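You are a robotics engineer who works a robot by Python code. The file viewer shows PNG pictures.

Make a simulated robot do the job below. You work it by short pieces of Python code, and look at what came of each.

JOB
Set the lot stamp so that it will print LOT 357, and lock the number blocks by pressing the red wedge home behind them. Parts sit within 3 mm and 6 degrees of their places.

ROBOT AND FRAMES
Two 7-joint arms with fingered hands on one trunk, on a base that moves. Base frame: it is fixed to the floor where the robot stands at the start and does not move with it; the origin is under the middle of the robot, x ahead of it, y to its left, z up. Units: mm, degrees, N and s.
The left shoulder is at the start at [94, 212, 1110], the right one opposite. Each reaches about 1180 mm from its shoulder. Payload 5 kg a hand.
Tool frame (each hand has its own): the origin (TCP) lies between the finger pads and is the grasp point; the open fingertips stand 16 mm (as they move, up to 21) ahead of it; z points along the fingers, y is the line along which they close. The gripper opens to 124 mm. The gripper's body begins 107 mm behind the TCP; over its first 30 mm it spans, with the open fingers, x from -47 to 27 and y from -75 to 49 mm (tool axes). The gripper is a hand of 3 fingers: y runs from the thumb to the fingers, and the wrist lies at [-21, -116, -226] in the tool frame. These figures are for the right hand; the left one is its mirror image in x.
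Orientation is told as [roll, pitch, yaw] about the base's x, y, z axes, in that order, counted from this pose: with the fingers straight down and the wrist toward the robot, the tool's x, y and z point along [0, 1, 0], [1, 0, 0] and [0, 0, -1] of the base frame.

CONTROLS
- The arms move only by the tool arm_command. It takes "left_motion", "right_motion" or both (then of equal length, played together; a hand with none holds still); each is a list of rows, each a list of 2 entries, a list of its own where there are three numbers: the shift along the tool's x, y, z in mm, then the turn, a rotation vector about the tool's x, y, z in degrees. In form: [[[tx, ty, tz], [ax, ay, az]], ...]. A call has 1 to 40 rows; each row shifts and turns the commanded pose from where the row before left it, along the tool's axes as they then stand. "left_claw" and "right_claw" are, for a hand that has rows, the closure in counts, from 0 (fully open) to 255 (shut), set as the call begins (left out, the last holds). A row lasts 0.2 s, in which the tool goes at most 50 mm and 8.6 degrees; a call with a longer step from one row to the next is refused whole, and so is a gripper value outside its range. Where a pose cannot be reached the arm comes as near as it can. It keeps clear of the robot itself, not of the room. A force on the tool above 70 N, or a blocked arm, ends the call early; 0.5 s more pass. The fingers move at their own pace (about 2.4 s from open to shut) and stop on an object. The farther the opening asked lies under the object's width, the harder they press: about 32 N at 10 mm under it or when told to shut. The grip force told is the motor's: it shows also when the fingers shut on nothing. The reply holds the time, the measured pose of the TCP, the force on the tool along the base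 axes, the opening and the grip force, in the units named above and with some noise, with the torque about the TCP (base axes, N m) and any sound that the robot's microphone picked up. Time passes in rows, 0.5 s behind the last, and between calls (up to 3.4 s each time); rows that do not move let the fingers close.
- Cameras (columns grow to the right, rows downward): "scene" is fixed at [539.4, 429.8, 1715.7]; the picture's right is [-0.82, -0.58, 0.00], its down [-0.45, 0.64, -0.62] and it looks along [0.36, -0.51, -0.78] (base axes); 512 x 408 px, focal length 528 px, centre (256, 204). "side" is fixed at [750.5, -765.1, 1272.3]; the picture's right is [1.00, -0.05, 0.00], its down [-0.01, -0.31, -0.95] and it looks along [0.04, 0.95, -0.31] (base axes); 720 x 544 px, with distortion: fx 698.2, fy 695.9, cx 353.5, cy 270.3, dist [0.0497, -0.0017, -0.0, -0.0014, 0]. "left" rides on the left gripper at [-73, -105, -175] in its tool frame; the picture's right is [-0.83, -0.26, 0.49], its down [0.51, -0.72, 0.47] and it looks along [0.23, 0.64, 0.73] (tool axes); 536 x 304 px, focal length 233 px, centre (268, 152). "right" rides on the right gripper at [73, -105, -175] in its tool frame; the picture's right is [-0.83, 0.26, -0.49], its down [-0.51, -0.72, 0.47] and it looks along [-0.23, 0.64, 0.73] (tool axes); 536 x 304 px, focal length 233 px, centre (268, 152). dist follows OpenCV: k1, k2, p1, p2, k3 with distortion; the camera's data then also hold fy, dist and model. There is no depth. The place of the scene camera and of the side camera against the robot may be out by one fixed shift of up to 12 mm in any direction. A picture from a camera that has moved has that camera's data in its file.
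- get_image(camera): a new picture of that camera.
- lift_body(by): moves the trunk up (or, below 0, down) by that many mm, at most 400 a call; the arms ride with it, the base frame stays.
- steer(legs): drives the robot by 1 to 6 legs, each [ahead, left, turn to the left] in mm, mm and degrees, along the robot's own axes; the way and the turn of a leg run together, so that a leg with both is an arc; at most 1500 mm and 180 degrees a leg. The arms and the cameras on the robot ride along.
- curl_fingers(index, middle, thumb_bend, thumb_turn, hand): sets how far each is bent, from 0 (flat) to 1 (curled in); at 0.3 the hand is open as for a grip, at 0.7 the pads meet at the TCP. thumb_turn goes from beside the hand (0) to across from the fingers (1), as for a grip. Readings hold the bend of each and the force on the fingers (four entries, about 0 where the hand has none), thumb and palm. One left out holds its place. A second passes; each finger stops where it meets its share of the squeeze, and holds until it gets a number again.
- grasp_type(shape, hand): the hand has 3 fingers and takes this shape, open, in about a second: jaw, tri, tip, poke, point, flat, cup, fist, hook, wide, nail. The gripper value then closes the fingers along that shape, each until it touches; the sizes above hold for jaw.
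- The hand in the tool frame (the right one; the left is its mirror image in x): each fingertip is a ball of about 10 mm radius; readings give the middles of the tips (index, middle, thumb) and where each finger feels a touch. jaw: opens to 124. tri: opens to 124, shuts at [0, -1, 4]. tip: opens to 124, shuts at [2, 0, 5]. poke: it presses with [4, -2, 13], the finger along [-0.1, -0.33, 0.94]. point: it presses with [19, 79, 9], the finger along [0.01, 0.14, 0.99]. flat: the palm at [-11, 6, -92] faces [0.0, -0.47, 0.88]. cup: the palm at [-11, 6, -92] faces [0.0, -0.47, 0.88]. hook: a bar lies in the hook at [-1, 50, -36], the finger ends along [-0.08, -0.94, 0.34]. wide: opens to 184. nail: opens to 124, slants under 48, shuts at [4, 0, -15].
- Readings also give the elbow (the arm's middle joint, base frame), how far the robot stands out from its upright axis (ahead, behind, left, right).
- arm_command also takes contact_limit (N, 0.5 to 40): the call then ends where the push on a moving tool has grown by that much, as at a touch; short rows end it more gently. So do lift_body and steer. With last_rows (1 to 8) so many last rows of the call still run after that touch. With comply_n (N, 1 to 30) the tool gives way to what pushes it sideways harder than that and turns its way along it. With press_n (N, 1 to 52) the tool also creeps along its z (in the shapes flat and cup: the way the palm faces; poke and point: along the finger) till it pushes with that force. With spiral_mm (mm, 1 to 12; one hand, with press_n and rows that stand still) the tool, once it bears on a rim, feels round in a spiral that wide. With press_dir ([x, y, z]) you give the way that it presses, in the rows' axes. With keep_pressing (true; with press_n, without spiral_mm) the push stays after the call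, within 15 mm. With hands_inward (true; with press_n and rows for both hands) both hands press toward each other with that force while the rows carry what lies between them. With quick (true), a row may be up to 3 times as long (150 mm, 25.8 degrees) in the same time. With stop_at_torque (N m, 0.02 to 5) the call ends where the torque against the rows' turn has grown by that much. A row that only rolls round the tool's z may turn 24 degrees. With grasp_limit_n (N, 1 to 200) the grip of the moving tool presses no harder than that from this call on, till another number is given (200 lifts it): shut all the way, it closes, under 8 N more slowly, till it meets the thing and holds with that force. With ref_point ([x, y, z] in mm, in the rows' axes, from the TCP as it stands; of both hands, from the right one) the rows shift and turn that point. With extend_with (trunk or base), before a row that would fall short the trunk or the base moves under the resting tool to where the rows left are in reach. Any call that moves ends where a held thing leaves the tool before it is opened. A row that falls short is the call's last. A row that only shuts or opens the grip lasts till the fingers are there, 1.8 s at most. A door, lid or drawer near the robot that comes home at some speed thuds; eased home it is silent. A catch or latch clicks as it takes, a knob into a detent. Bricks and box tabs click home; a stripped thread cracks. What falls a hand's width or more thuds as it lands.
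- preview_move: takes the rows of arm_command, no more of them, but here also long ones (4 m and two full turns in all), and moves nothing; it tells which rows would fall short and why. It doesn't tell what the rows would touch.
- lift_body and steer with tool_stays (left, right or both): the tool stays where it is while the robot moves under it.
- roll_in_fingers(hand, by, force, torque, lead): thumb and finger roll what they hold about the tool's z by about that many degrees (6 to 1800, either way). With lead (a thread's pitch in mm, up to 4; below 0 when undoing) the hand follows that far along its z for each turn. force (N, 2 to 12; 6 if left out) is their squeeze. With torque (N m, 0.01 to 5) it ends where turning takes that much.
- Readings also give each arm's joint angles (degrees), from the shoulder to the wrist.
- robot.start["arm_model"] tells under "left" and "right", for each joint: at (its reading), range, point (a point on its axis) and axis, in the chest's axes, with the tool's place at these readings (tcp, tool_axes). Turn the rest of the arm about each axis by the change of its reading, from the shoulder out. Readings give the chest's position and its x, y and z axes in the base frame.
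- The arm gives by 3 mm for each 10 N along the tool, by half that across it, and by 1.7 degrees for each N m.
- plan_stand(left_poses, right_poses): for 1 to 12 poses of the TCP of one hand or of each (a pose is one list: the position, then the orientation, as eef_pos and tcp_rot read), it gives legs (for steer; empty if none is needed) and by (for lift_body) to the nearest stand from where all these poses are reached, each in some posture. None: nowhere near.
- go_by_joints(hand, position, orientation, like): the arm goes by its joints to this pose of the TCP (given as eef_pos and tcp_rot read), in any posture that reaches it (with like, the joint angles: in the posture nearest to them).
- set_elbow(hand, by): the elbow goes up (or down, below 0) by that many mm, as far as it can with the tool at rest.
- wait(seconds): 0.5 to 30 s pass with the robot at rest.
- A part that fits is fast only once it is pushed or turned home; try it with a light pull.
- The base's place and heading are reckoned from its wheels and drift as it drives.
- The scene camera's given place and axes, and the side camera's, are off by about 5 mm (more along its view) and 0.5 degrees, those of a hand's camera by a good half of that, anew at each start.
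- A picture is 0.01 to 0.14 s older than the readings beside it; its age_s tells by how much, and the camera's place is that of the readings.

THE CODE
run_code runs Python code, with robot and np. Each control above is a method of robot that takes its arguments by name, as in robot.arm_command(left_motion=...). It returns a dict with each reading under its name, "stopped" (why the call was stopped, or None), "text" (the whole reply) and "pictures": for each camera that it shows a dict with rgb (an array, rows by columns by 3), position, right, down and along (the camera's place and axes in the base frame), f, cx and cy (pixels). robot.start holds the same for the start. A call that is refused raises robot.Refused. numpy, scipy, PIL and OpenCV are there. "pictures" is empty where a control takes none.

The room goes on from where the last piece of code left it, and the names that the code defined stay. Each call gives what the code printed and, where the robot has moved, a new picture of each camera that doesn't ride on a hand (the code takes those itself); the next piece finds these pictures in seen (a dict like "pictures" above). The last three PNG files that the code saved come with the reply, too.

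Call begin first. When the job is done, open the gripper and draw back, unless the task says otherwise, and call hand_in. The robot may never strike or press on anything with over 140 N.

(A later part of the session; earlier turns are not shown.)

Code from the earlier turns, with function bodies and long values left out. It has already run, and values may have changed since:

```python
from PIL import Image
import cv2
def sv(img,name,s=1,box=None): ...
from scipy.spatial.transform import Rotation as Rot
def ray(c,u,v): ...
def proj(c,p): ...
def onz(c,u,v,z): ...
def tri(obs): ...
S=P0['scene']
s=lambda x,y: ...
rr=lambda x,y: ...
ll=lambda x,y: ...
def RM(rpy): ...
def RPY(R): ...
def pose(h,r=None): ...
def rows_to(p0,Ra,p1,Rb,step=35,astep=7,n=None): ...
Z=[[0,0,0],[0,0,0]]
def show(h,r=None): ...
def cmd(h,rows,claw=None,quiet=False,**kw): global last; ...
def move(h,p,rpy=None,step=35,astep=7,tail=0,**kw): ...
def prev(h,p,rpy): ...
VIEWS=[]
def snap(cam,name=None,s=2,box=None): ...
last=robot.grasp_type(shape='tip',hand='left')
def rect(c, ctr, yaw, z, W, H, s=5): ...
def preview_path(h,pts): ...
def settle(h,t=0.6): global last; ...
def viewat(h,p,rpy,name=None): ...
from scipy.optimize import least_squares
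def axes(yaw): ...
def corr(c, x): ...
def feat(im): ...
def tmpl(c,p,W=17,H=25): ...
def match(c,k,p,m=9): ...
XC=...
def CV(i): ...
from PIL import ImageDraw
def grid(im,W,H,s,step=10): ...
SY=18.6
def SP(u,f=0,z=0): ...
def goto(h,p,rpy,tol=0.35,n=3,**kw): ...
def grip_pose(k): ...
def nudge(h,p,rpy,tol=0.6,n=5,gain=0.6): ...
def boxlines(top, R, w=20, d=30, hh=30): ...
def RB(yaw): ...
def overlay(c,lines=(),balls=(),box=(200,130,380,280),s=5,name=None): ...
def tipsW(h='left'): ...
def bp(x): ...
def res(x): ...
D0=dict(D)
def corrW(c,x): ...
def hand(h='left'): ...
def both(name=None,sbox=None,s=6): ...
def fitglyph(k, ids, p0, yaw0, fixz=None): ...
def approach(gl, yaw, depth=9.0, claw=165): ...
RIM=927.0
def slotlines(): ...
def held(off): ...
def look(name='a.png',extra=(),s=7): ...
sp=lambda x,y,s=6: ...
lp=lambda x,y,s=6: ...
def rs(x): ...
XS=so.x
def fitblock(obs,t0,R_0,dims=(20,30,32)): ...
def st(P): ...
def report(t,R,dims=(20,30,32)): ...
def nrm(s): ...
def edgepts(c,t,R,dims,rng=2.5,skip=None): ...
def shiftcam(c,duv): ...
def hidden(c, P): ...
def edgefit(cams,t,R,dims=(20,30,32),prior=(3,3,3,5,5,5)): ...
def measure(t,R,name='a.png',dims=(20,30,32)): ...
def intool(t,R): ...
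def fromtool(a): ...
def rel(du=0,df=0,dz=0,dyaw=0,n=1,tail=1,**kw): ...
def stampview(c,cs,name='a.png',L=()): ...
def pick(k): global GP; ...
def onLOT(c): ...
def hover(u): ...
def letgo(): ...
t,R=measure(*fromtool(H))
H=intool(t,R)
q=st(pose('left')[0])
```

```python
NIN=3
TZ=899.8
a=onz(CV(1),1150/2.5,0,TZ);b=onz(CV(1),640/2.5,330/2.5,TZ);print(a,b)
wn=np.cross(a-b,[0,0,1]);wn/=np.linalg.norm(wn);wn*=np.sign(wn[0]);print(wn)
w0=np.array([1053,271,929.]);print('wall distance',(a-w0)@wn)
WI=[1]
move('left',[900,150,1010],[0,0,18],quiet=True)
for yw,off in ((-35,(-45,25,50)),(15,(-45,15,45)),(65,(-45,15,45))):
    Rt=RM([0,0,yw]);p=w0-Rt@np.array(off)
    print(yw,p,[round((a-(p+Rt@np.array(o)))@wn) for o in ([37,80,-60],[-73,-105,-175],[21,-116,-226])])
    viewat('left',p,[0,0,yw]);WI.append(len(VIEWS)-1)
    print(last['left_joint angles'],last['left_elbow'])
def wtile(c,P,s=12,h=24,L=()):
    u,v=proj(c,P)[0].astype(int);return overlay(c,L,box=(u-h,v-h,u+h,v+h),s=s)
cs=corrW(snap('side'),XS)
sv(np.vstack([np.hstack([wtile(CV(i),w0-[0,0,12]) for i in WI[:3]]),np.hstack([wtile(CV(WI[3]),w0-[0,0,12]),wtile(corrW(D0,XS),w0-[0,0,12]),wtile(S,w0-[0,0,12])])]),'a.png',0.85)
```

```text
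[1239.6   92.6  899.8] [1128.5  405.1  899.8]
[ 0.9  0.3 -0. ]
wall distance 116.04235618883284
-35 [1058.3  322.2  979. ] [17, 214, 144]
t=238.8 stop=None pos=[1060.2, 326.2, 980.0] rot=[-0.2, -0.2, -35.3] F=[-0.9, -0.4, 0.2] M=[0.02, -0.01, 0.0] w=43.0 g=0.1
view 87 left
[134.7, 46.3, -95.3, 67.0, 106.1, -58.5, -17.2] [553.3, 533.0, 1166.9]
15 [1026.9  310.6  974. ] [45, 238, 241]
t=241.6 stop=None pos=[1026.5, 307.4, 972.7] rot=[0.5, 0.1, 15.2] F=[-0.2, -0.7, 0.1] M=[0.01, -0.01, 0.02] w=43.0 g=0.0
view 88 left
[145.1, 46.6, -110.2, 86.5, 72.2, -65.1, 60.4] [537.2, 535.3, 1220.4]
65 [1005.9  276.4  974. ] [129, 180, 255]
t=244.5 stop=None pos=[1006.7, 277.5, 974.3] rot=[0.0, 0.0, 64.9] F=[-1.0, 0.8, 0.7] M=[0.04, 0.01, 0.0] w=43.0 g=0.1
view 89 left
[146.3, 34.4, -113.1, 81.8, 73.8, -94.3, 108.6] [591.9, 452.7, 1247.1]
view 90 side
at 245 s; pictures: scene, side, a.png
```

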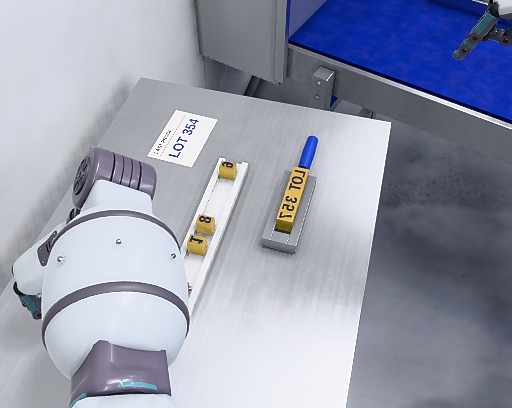

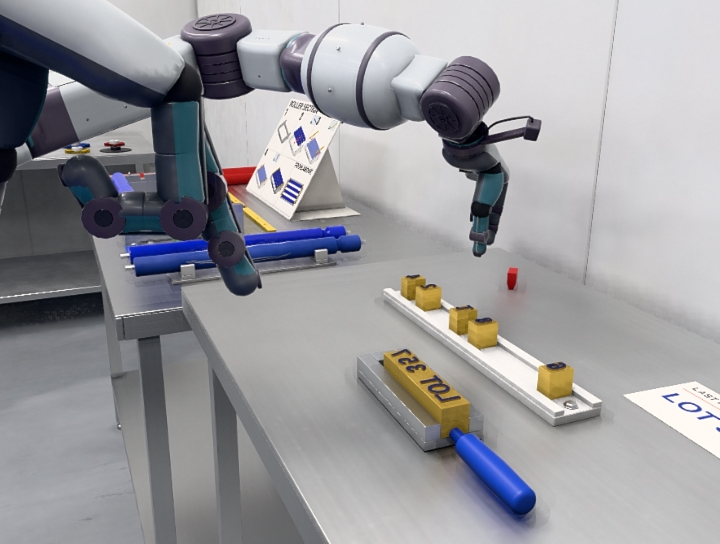

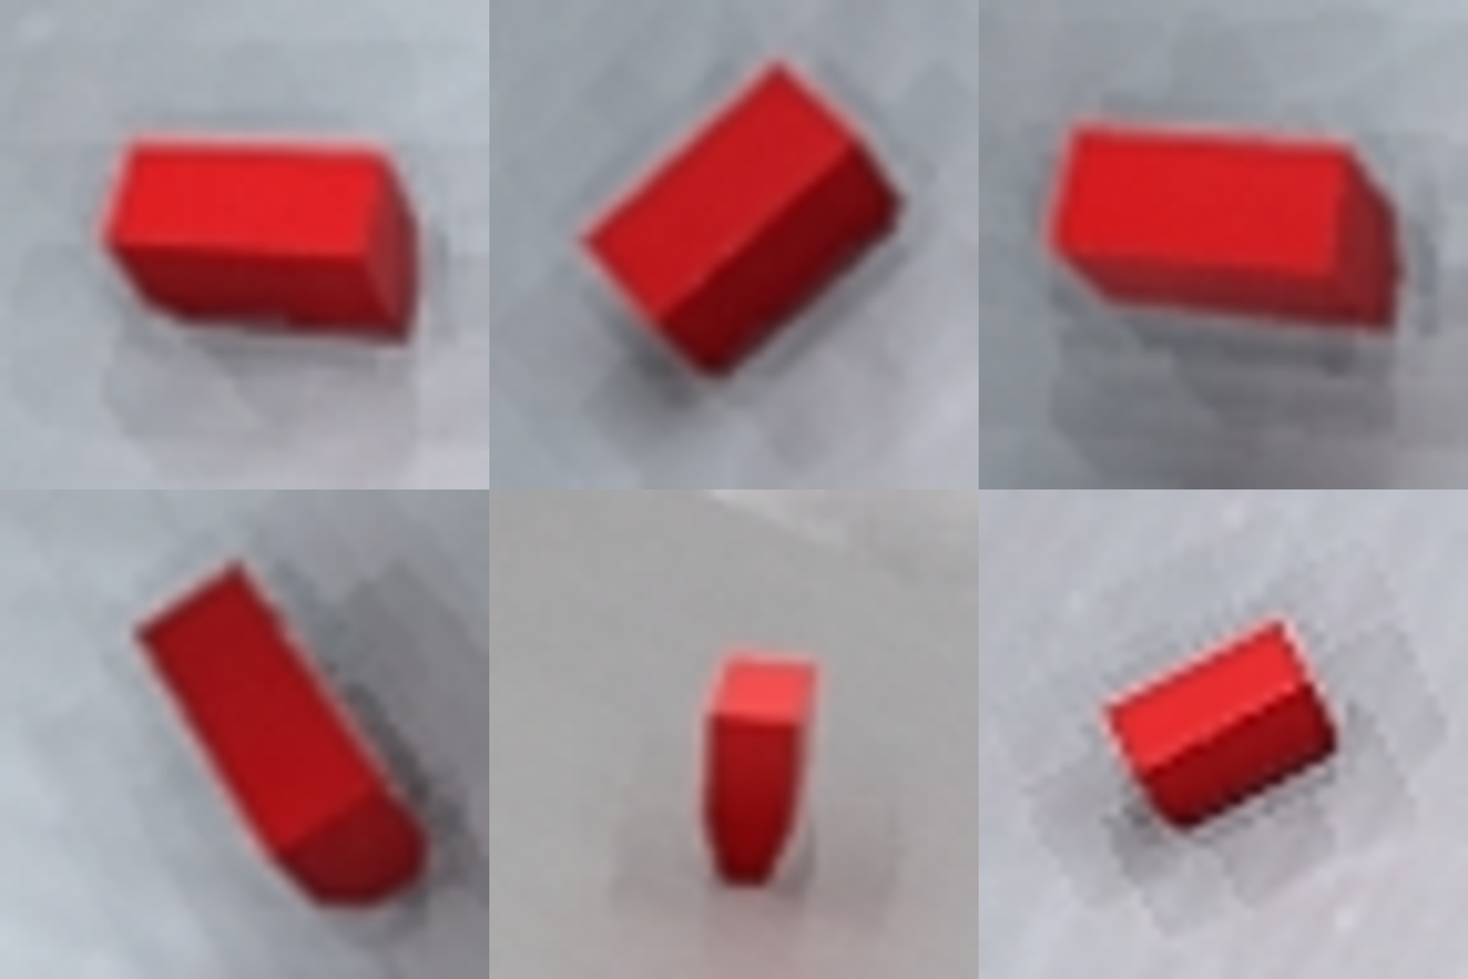

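```python
from scipy.spatial import ConvexHull
def redcontour(c,P,h=30,up=6):
    u,v=proj(c,P)[0].astype(int);im=c['rgb'][v-h:v+h,u-h:u+h].astype(np.float32)
    r=(im[...,0]-(im[...,1]+im[...,2])/2)
    r=cv2.resize(r,None,fx=up,fy=up,interpolation=cv2.INTER_CUBIC)
    loc=cv2.dilate(r,np.ones((3*up,3*up),np.uint8))
    m=((r>0.5*loc)&(r>25))|(r>60)
    cs_,_=cv2.findContours(m.astype(np.uint8),cv2.RETR_EXTERNAL,cv2.CHAIN_APPROX_NONE)
    k=max(cs_,key=len)[::4,0,:].astype(float)
    return (k+.5)/up+[u-h,v-h]
def wverts(T_,L,Hh,Tm,Tb,hb):
    return np.array([[a*t/2,b*L/2,-z] for t,z in((T_,0),(Tm,Hh-hb),(Tb,Hh)) for a,b in((1,1),(1,-1),(-1,-1),(-1,1))])
def wlines(t,R,sh):
    V=t+wverts(*sh)@R.T
    return [(V[4*k+i],V[4*k+(i+1)%4]) for k in range(3) for i in range(4)]+[(V[i],V[i+4]) for i in range(8)]
def hulld(c,V,pts):
    eq=ConvexHull(proj(c,V)).equations;return (pts@eq[:,:2].T+eq[:,2]).max(1)
cams=[CV(i) for i in WI]+[corrW(D0,XS)]
C=[redcontour(c,w0-[0,0,12]) for c in cams]
def rs(x):
    t=x[:3];R=RB(x[3]);V=t+wverts(*x[4:10])@R.T;sh=x[10:].reshape(-1,2)
    return np.r_[np.concatenate([hulld(shiftcam(c,s_),V,p) for c,p,s_ in zip(cams,C,sh)]),sh[:-1].ravel()/0.8,sh[-1]/4,(t[2]-x[6]-TZ)*.3]
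so=least_squares(rs,np.r_[1053,271,927,70,14,29,27,14,7,10,np.zeros(10)],loss='soft_l1',f_scale=.4);print(so.x,np.median(np.abs(so.fun)))
WT=so.x[:3];WY=so.x[3];WS=so.x[4:10];sh=so.x[10:].reshape(-1,2)
tl=[wtile(shiftcam(c,s_),WT-[0,0,12],L=[]) for c,s_ in zip(cams,sh)]
def wt2(c,P,L,s=10,h=24):
    u,v=proj(c,P)[0].astype(int);b=(u-h,v-h,u+h,v+h);im=Image.fromarray(overlay(c,box=b,s=s));d=ImageDraw.Draw(im)
    for a_,b_ in L: d.line(((proj(c,[a_,b_])-b[:2])*s).ravel().tolist(),fill=(0,255,0))
    return np.array(im)
tl=[wt2(shiftcam(c,s_),WT-[0,0,12],wlines(WT,RB(WY),WS)) for c,s_ in zip(cams,sh)]
gap=grid(rect(onLOT(CV(85)),SP(60,0,0),SY,RIM,48,48,10),48,48,10,5)
sv(np.vstack([np.hstack(tl[:3]),np.hstack(tl[3:]+[gap])]),'a.png')
```

```text
[1055.7  269.9  925.9   69.4   13.5   29.2   25.6   12.4    7.     5.5
   -0.3   -0.1    1.2   -0.8   -1.7   -0.3    0.1    0.5   -0.2   -0.3] 0.14366103294943855
at 245 s; pictures: a.png
```

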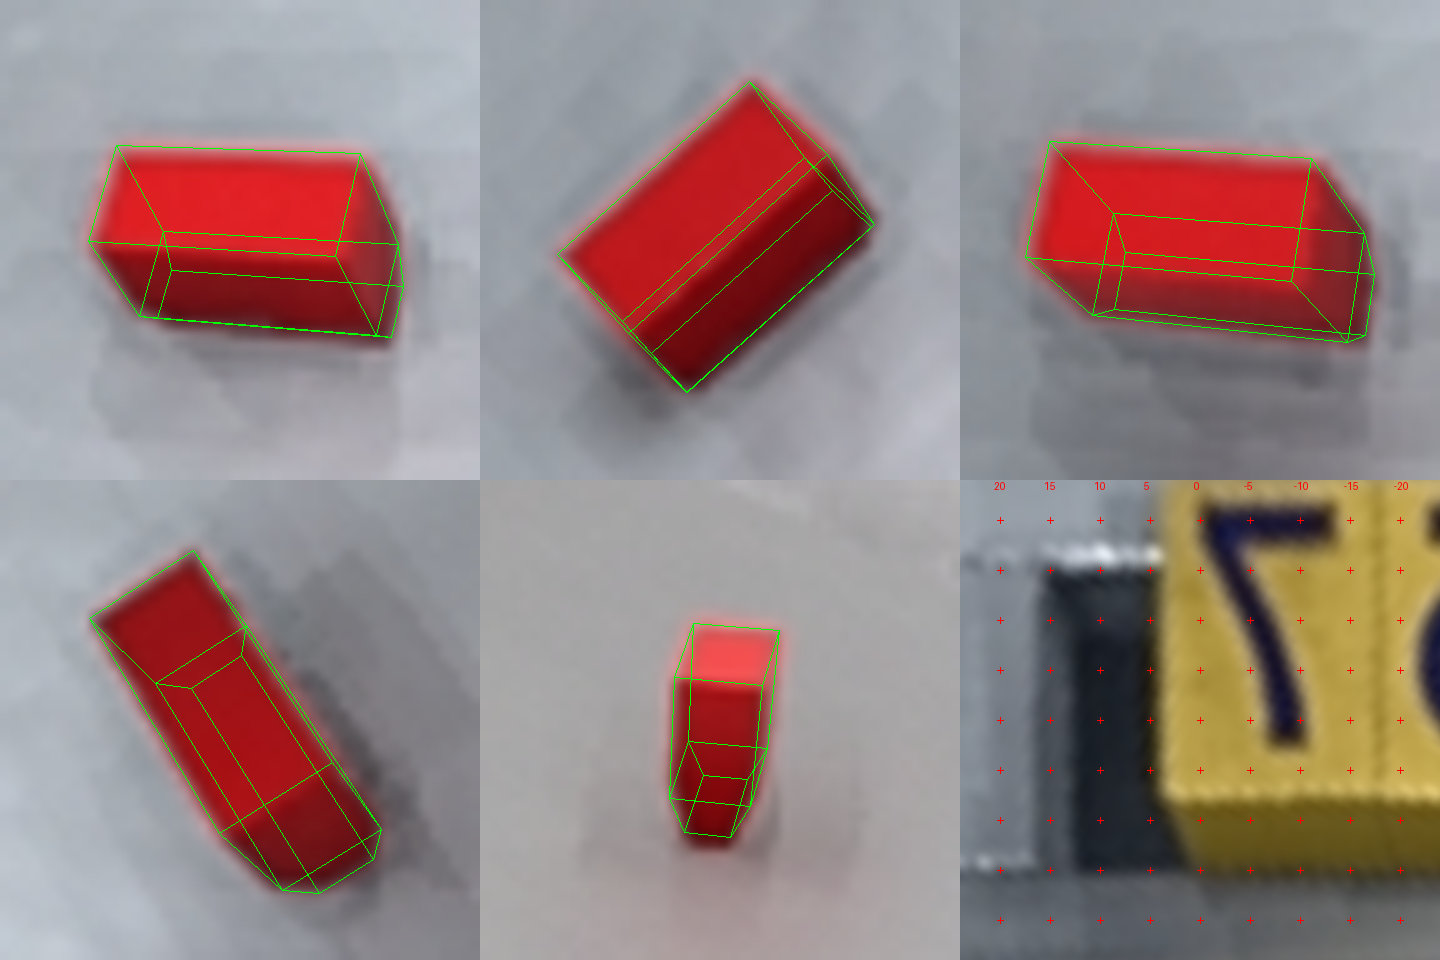

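```python
g=approach(WT+[0,0,1.2],WY,depth=7.8,claw=160)
print(last['left_joint angles'],last['left_elbow'])
c=corr(snap('left'),XC);cs=corrW(snap('side'),XS)
u,v=proj(cs,WT)[0].astype(int)
sv(np.hstack([overlay(c,wlines(WT,RB(WY),WS),tipsW(),box=(225,160,315,250),s=8),overlay(cs,balls=tipsW(),box=(u-45,v-45,u+45,v+45),s=8)]),'a.png')
```

```text
err(tool) [-0.2 -0.  -0.3] [-0.1, 0.3, 69.6] [-0.1, 0.3, 0.2] 1
t=249.2 stop=None pos=[1053.3, 271.4, 923.2] rot=[0.2, 0.0, 69.1] F=[-0.8, -0.2, 0.6] M=[0.01, 0.0, -0.01] w=43.9 g=0.1
    ["left joints allow a turn about the tool's z of: [170.0, -60.0]"]
err(tool) [ 0.2  0.6 -0.6] [0.1, 0.0, 69.0] [-0.4, 0.3, 0.1] 3
[141.8, 28.2, -114.8, 70.5, 74.4, -91.5, 109.2] [624.7, 408.9, 1214.1]
view 91 left
view 92 side
at 251 s; pictures: scene, side, a.png
```

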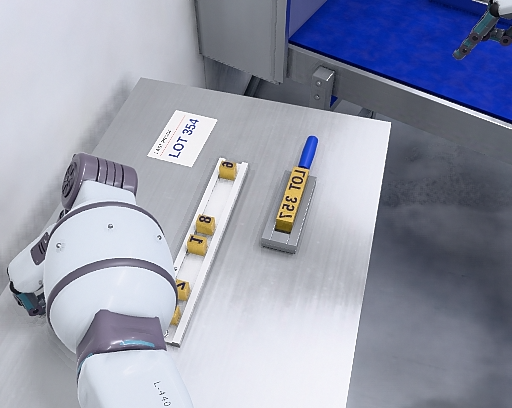

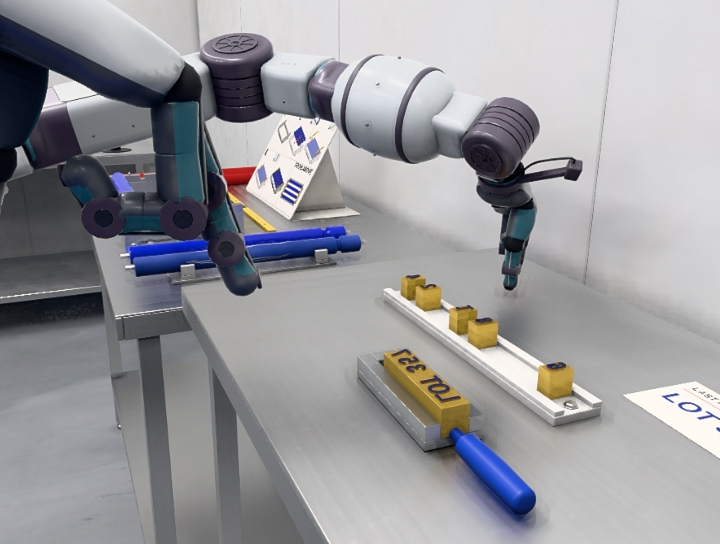

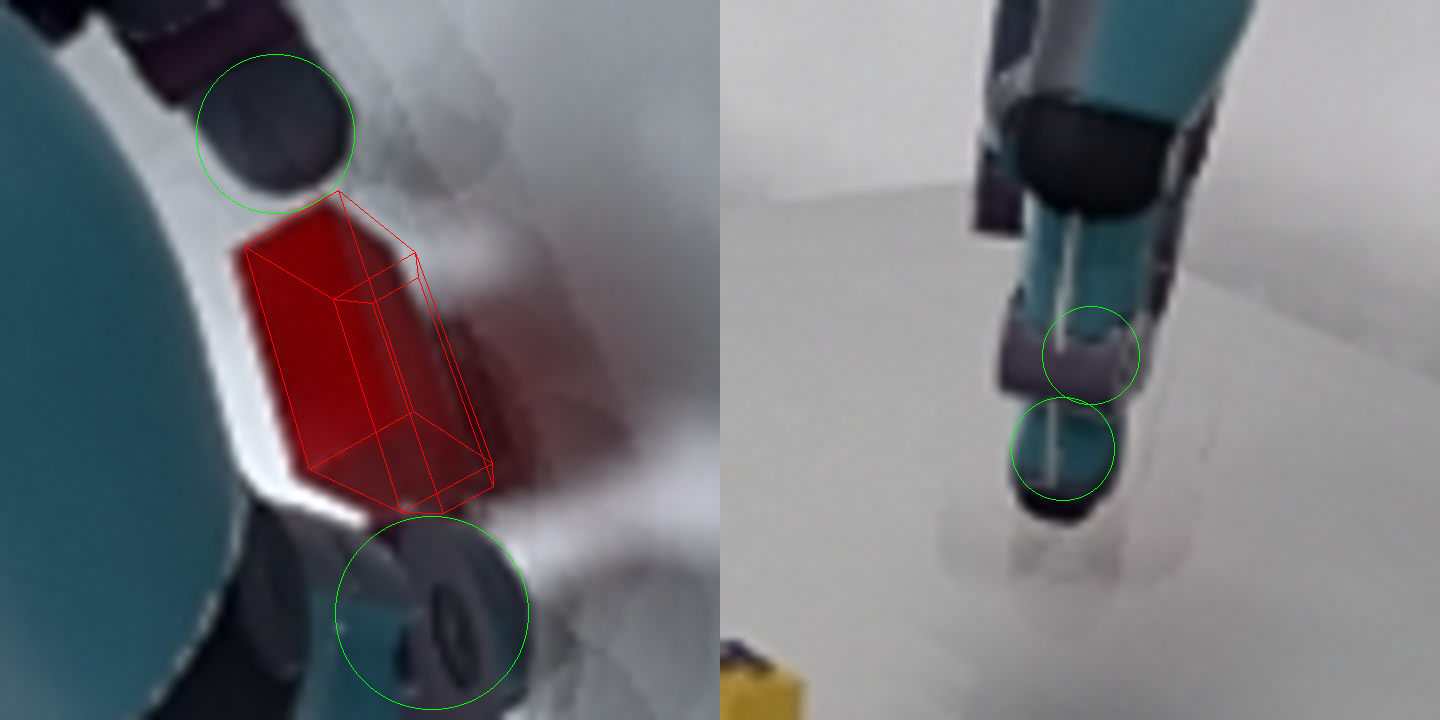

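```python
cmd('left',[[[1.6,0,0.3],[0,0,0]],Z],claw=182)
ims=[both(s=5)]
cmd('left',[Z]*8,claw=255,grasp_limit_n=7);hand()
GP=pose('left')
ims.append(both(s=5))
cmd('left',rows_to(*GP,GP[0]+[0,0,10],GP[1],step=2));hand()
ims.append(both(s=5))
sv(np.vstack(ims),'a.png')
```

```text
t=252.2 stop=None pos=[1053.1, 272.2, 923.0] rot=[0.2, 0.0, 69.1] F=[0.5, -0.9, -0.2] M=[-0.02, -0.04, 0.02] w=35.0 g=0.1
    ["left joints allow a turn about the tool's z of: [170.0, -60.0]"]
view 93 left
view 94 side
t=254.5 stop=None pos=[1053.0, 272.2, 923.0] rot=[0.2, 0.0, 69.1] F=[-0.1, -0.2, 1.1] M=[0.01, -0.01, -0.03] w=26.2 g=7.3
    ["left joints allow a turn about the tool's z of: [170.0, -60.0]"]
  w 26.2 tips [[-2.7, 22.4, 5.1], [-0.1, -24.1, 3.2]] ff [5.7, 0.0, 0.1, 0.0, 5.7, 0.1] touch [[-2.1, 14.0, 5.0], None, [0.5, -16.2, 3.3]]
view 95 left
view 96 side
t=255.8 stop=None pos=[1052.1, 271.2, 932.5] rot=[0.1, 0.0, 69.1] F=[0.7, -1.2, 0.5] M=[0.01, 0.0, -0.02] w=26.2 g=7.3
    ["left joints allow a turn about the tool's z of: [170.0, -60.0]"]
  w 26.2 tips [[-2.7, 22.4, 5.1], [-0.1, -24.1, 3.2]] ff [5.7, 0.0, 0.0, 0.1, 5.8, 0.0] touch [[-2.0, 14.2, 5.8], None, [-0.7, -16.0, 3.0]]
view 97 left
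view 98 side
at 256 s; pictures: scene, side, a.png
```

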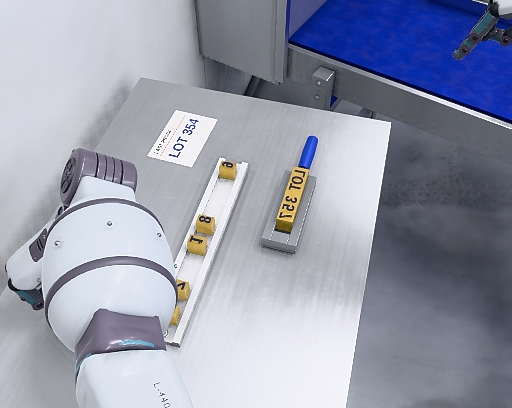

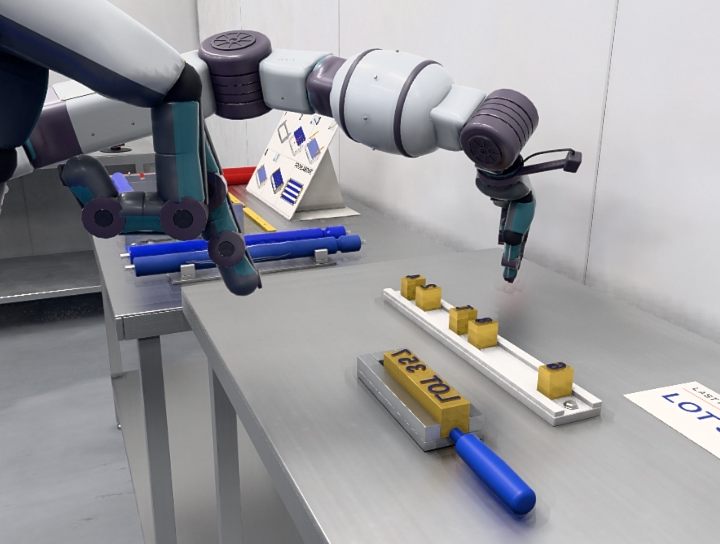

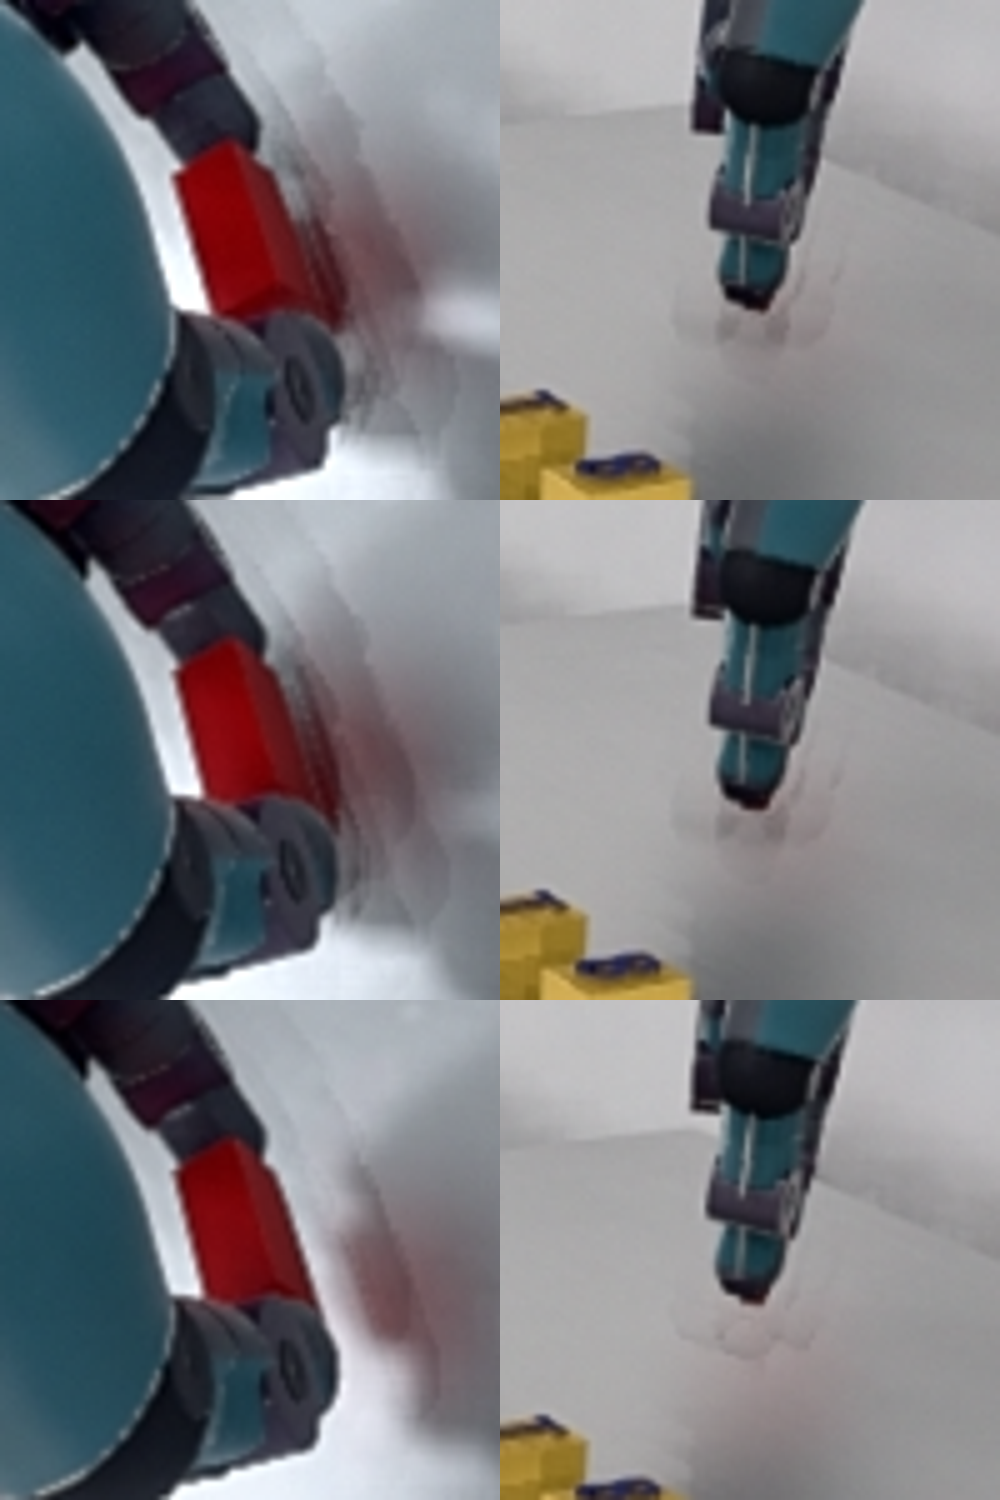

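```python
p=pose('left')[0];move('left',[p[0]-10,p[1],995],None,step=8,quiet=True);hand()
move('left',SP(69.5,0,995),[0,0,SY+0.7],step=15,astep=5,tail=1);hand()
move('left',SP(69.5,0,974),[0,0,SY+0.7],step=5,tail=2);hand()
WS=np.array([13.5,29.8,26.2,12.6,7.0,6.0])
def wfit(t,R,name='a.png',prior=(3,3,3,3,4,3),zmin=None):
    c=onLOT(corr(snap('left'),XC));cs=onLOT(corrW(snap('side'),XS))
    cams=[c,cs];C=[]
    for cc in cams:
        im=cc['rgb'].astype(float);cc2=dict(cc)
        red=np.clip(im[...,0]-1.25*np.maximum(im[...,1],im[...,2]),0,255)*(im[...,0]>1.6*im[...,1])
        # yellow has G near R, so use R-G only
        rr_=np.clip(im[...,0]-1.45*im[...,1],0,255)*1.3
        cc2['rgb']=np.dstack([rr_,0*rr_,0*rr_])
        pts=redcontour(cc2,t-R[:,2]*12,h=34)
        C.append(pts)
    t0,R_0=t,R
    def bp(x): return t0+x[:3],R_0@Rot.from_rotvec(np.radians(x[3:])).as_matrix()
    # drop outline points that belong to the thumb in front
    for n,cc in enumerate(cams):
        keep=[]
        for uv in C[n]:
            o,d=ray(cc,*uv);keep.append(not hidden(cc,o+d*(np.linalg.norm(t-o)+25)))
        C[n]=C[n][np.array(keep)]
    def rs(x):
        t,R=bp(x);V=t+wverts(*WS)@R.T
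        return np.r_[np.concatenate([hulld(cc,V,p_) for cc,p_ in zip(cams,C)]),x/prior*.4]
    so=least_squares(rs,np.zeros(6),loss='soft_l1',f_scale=.5);so=least_squares(rs,so.x,loss='cauchy',f_scale=.4);t,R=bp(so.x)
    print('med',np.median(np.abs(so.fun)).round(2));report(t,R,(0,0,WS[2]))
    ims=[]
    for cc,p_ in zip(cams,C):
        u,v=proj(cc,t-[0,0,20])[0].astype(int);b=(u-40,v-40,u+40,v+40)
        im=Image.fromarray(overlay(cc,slotlines(),box=b,s=9));d=ImageDraw.Draw(im)
        for a_,b_ in wlines(t,R,WS): d.line(((proj(cc,[a_,b_])-b[:2])*9).ravel().tolist(),fill=(0,255,255))
        for q in (p_-b[:2])*9: d.ellipse([q[0]-1,q[1]-1,q[0]+1,q[1]+1],fill=(0,255,0))
        ims.append(np.array(im))
    sv(np.hstack(ims),name);return t,R
t,R=wfit(*held([-1.2,-0.7,-3.2]));H=intool(t,R)
```

```text
w 25.5 tips [[-2.7, 22.4, 5.1], [-1.4, -23.5, 4.1]] ff [5.4, 0.0, 0.0, 0.0, 5.5, 0.0] touch [[-2.3, 13.3, 4.6], None, [-1.7, -16.0, 2.9]]
t=263.4 stop=None pos=[828.9, -53.3, 995.9] rot=[-0.1, -0.4, 19.3] F=[-0.4, -0.3, -0.9] M=[0.02, -0.01, 0.0] w=26.3 g=7.1
    ["left joints allow a turn about the tool's z of: [250.0, -110.0]"]
  w 26.3 tips [[-2.7, 22.4, 5.1], [-1.3, -23.6, 3.3]] ff [5.6, 0.1, 0.0, 0.0, 5.6, 0.0] touch [[-2.0, 14.7, 5.4], None, [-1.7, -14.8, 2.4]]
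t=264.9 stop=None pos=[830.8, -54.8, 973.5] rot=[0.2, 0.5, 19.3] F=[1.1, 0.4, -0.2] M=[-0.01, 0.01, -0.01] w=26.3 g=7.0
    ["left joints allow a turn about the tool's z of: [250.0, -110.0]"]
  w 26.3 tips [[-2.7, 22.4, 5.1], [-1.3, -23.6, 3.3]] ff [5.6, 0.1, 0.1, 0.1, 5.5, 0.0] touch [[-1.9, 13.6, 5.2], None, [-1.0, -16.1, 3.3]]
view 99 left
view 100 side
med 0.2
top [ 65.3   2.2 977.3] bottom [ 68.8   1.5 951.4] rot vs slot (about along, across, up) [-1.5  7.7  1.1]
top in tool [-2.9  1.6 -3.8] tcp [ 68.2   0.5 973.5]
at 265 s; pictures: scene, side, a.png
```

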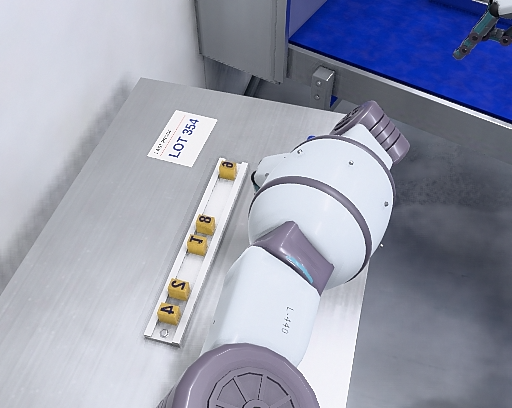

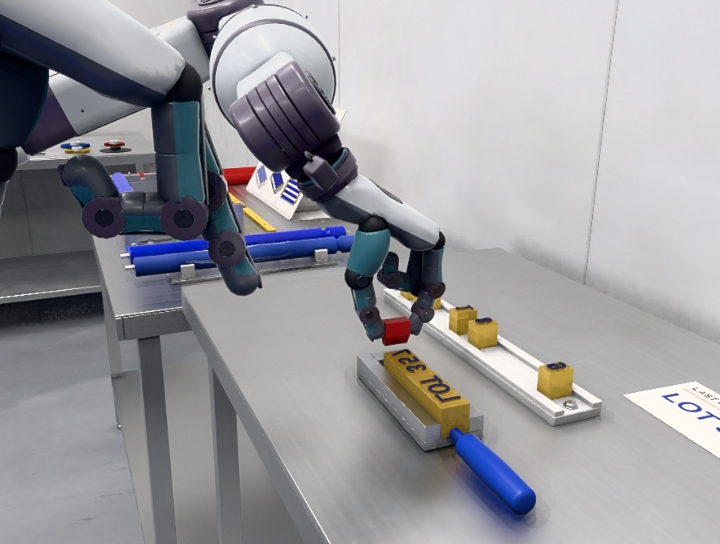

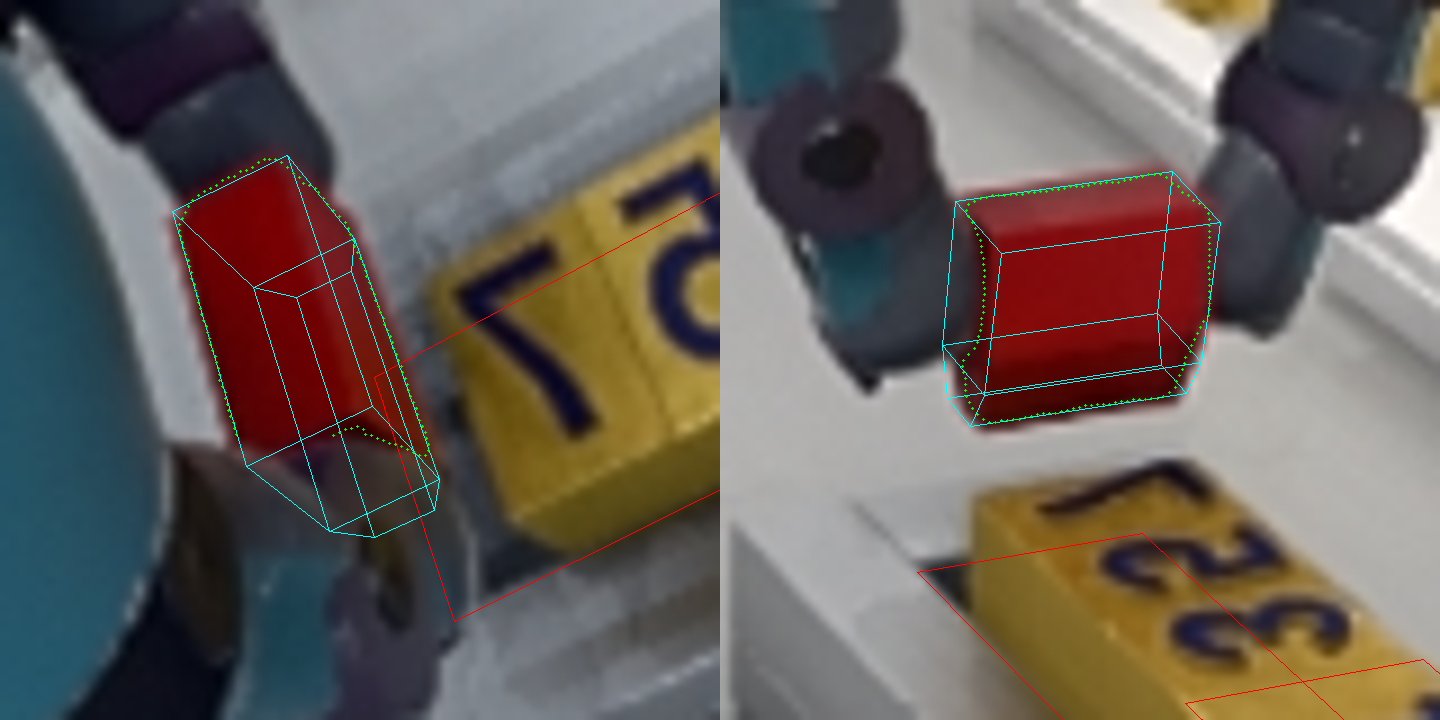

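```python
rel(du=2.0,df=-1.6,dz=-4,dyaw=-0.3,n=3)
rel(dz=-14,n=10,contact_limit=2.5);hand()
def wverts(T_,L,Hh,Tm,Tb,hb,Lb=None):
    Lb=Lb or L
    return np.array([[a*t/2,b*l/2,-z] for t,z,l in((T_,0,L),(Tm,Hh-hb,L),(Tb,Hh,Lb)) for a,b in((1,1),(1,-1),(-1,-1),(-1,1))])
WS=np.array([13.0,28.6,26.0,12.6,6.5,9.0,25.0])
t,R=wfit(*held([-1.5,0,-3.2]),prior=(3,3,3,1,1.5,2));H=intool(t,R)
c,cs=look('b.png',s=6)
```

```text
t=265.9 stop=None pos=[827.4, -52.9, 969.1] rot=[0.3, 0.4, 18.9] F=[0.3, -0.5, -1.1] M=[0.02, -0.03, -0.03] w=26.3 g=7.0
    ["left joints allow a turn about the tool's z of: [250.0, -110.0]"]
t=268.3 stop=None pos=[828.7, -53.8, 956.4] rot=[0.3, 0.4, 18.9] F=[-0.4, -0.7, -0.5] M=[-0.01, -0.03, -0.02] w=26.3 g=7.1
    ["left joints allow a turn about the tool's z of: [250.0, -110.0]"]
  w 26.3 tips [[-2.7, 22.4, 5.1], [-1.3, -23.6, 3.3]] ff [5.6, 0.1, 0.0, 0.0, 5.6, 0.1] touch [[-1.8, 13.9, 5.4], None, [-1.1, -15.8, 2.9]]
view 101 left
view 102 side
med 0.14
top [ 68.8  -0.8 960. ] bottom [ 69.   -1.2 934. ] rot vs slot (about along, across, up) [-0.9  0.4 -0.3]
top in tool [-1.   0.4 -3.6] tcp [ 69.8  -1.2 956.4]
view 103 left
view 104 side
at 268 s; pictures: scene, side, a.png, b.png
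```

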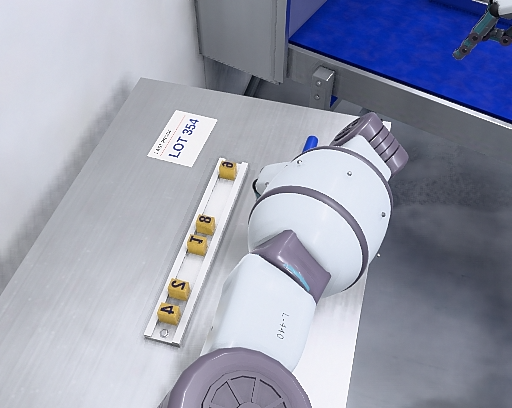

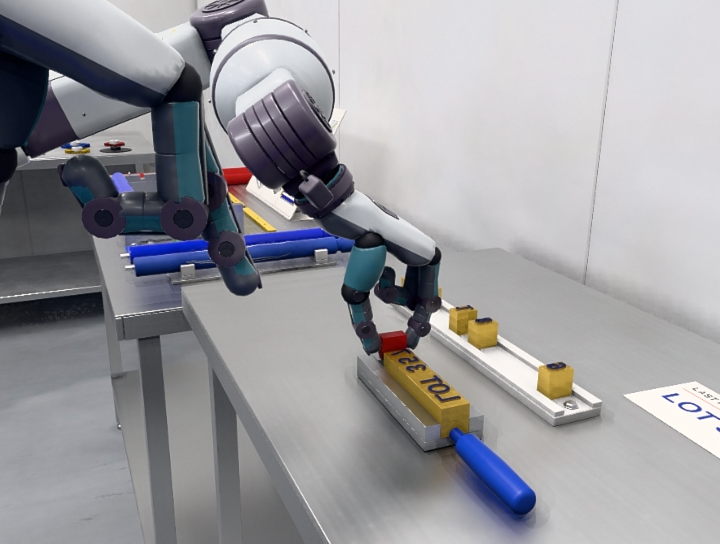

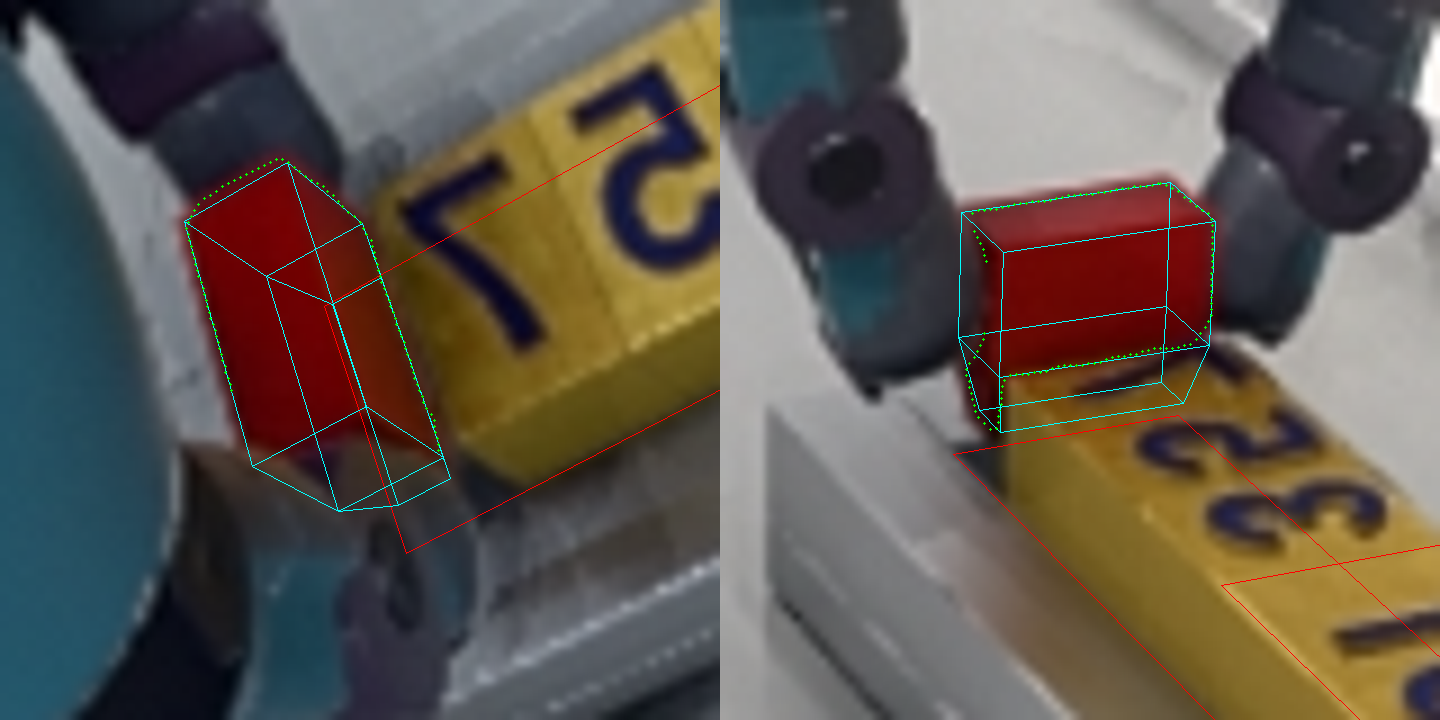

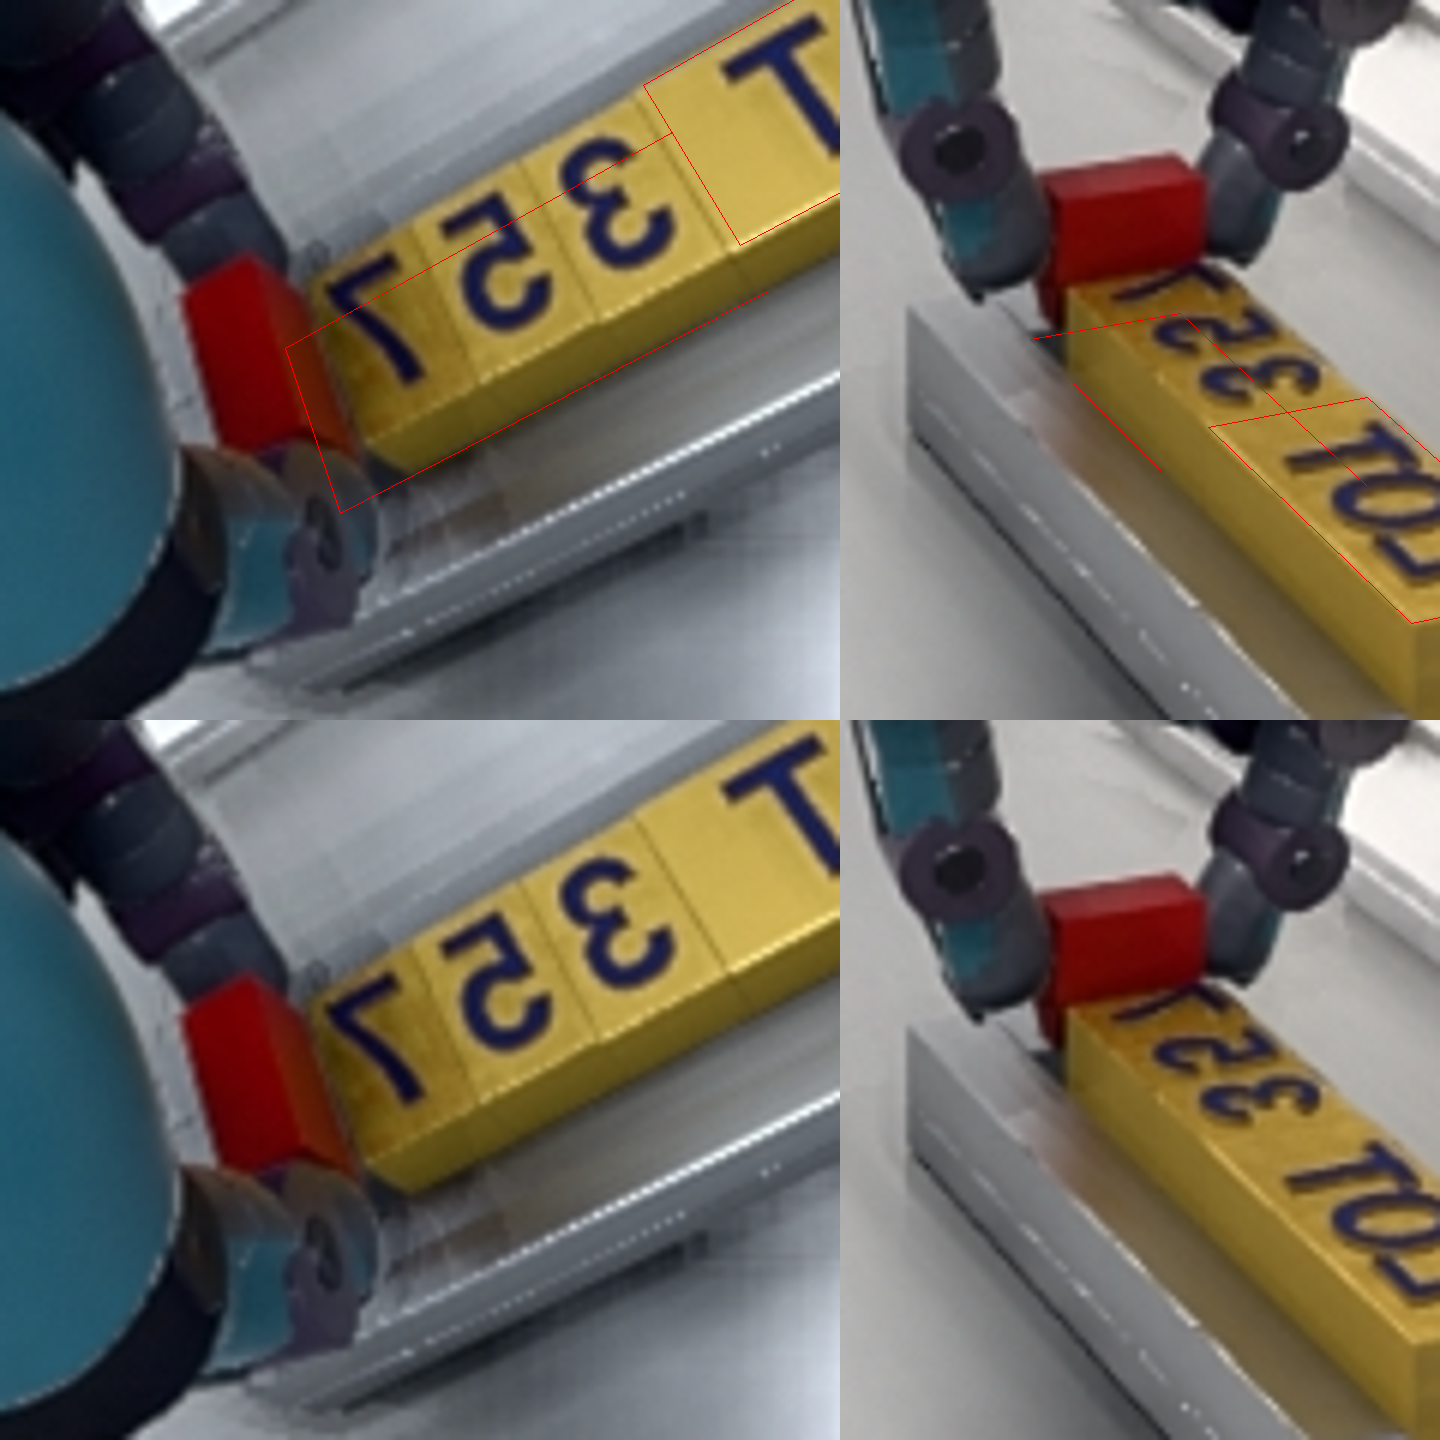

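```python
rel(du=-0.6,df=0.7,dz=-2,n=2,contact_limit=3)
rel(dz=-13,n=17,contact_limit=3);hand();print(st(pose('left')[0]))
c,cs=look('b.png',s=6)
```

```text
t=269.1 stop=None pos=[828.3, -53.4, 954.4] rot=[0.4, 0.4, 18.9] F=[-0.9, -1.1, -0.9] M=[0.02, 0.02, 0.01] w=26.3 g=6.7
    ["left joints allow a turn about the tool's z of: [250.0, -110.0]"]
t=272.7 stop=stopped in row 15 (left hand): the force on the tool changed by as much as was asked; the commanded pose now lies on the row's line, as far along as the tool got pos=[828.9, -54.7, 945.7] rot=[0.3, 0.3, 18.9] F=[0.2, 0.5, -0.3] M=[0.0, -0.03, 0.0] w=26.3 g=6.5
    ["left joints allow a turn about the tool's z of: [250.0, -110.0]", "stopped in row 15 (left hand): the force on the tool changed by as much as was asked; the commanded pose now lies on the row's line, as far along as the tool got"]
  w 26.3 tips [[-2.7, 22.4, 5.1], [0.3, -24.0, 2.7]] ff [6.1, 0.0, 0.0, 0.0, 5.6, 0.0] touch [[-2.0, 15.3, 6.5], None, [-1.2, -15.6, 3.1]]
[ 68.9  -1.3 945.7]
view 105 left
view 106 side
at 273 s; pictures: scene, side, b.png
```

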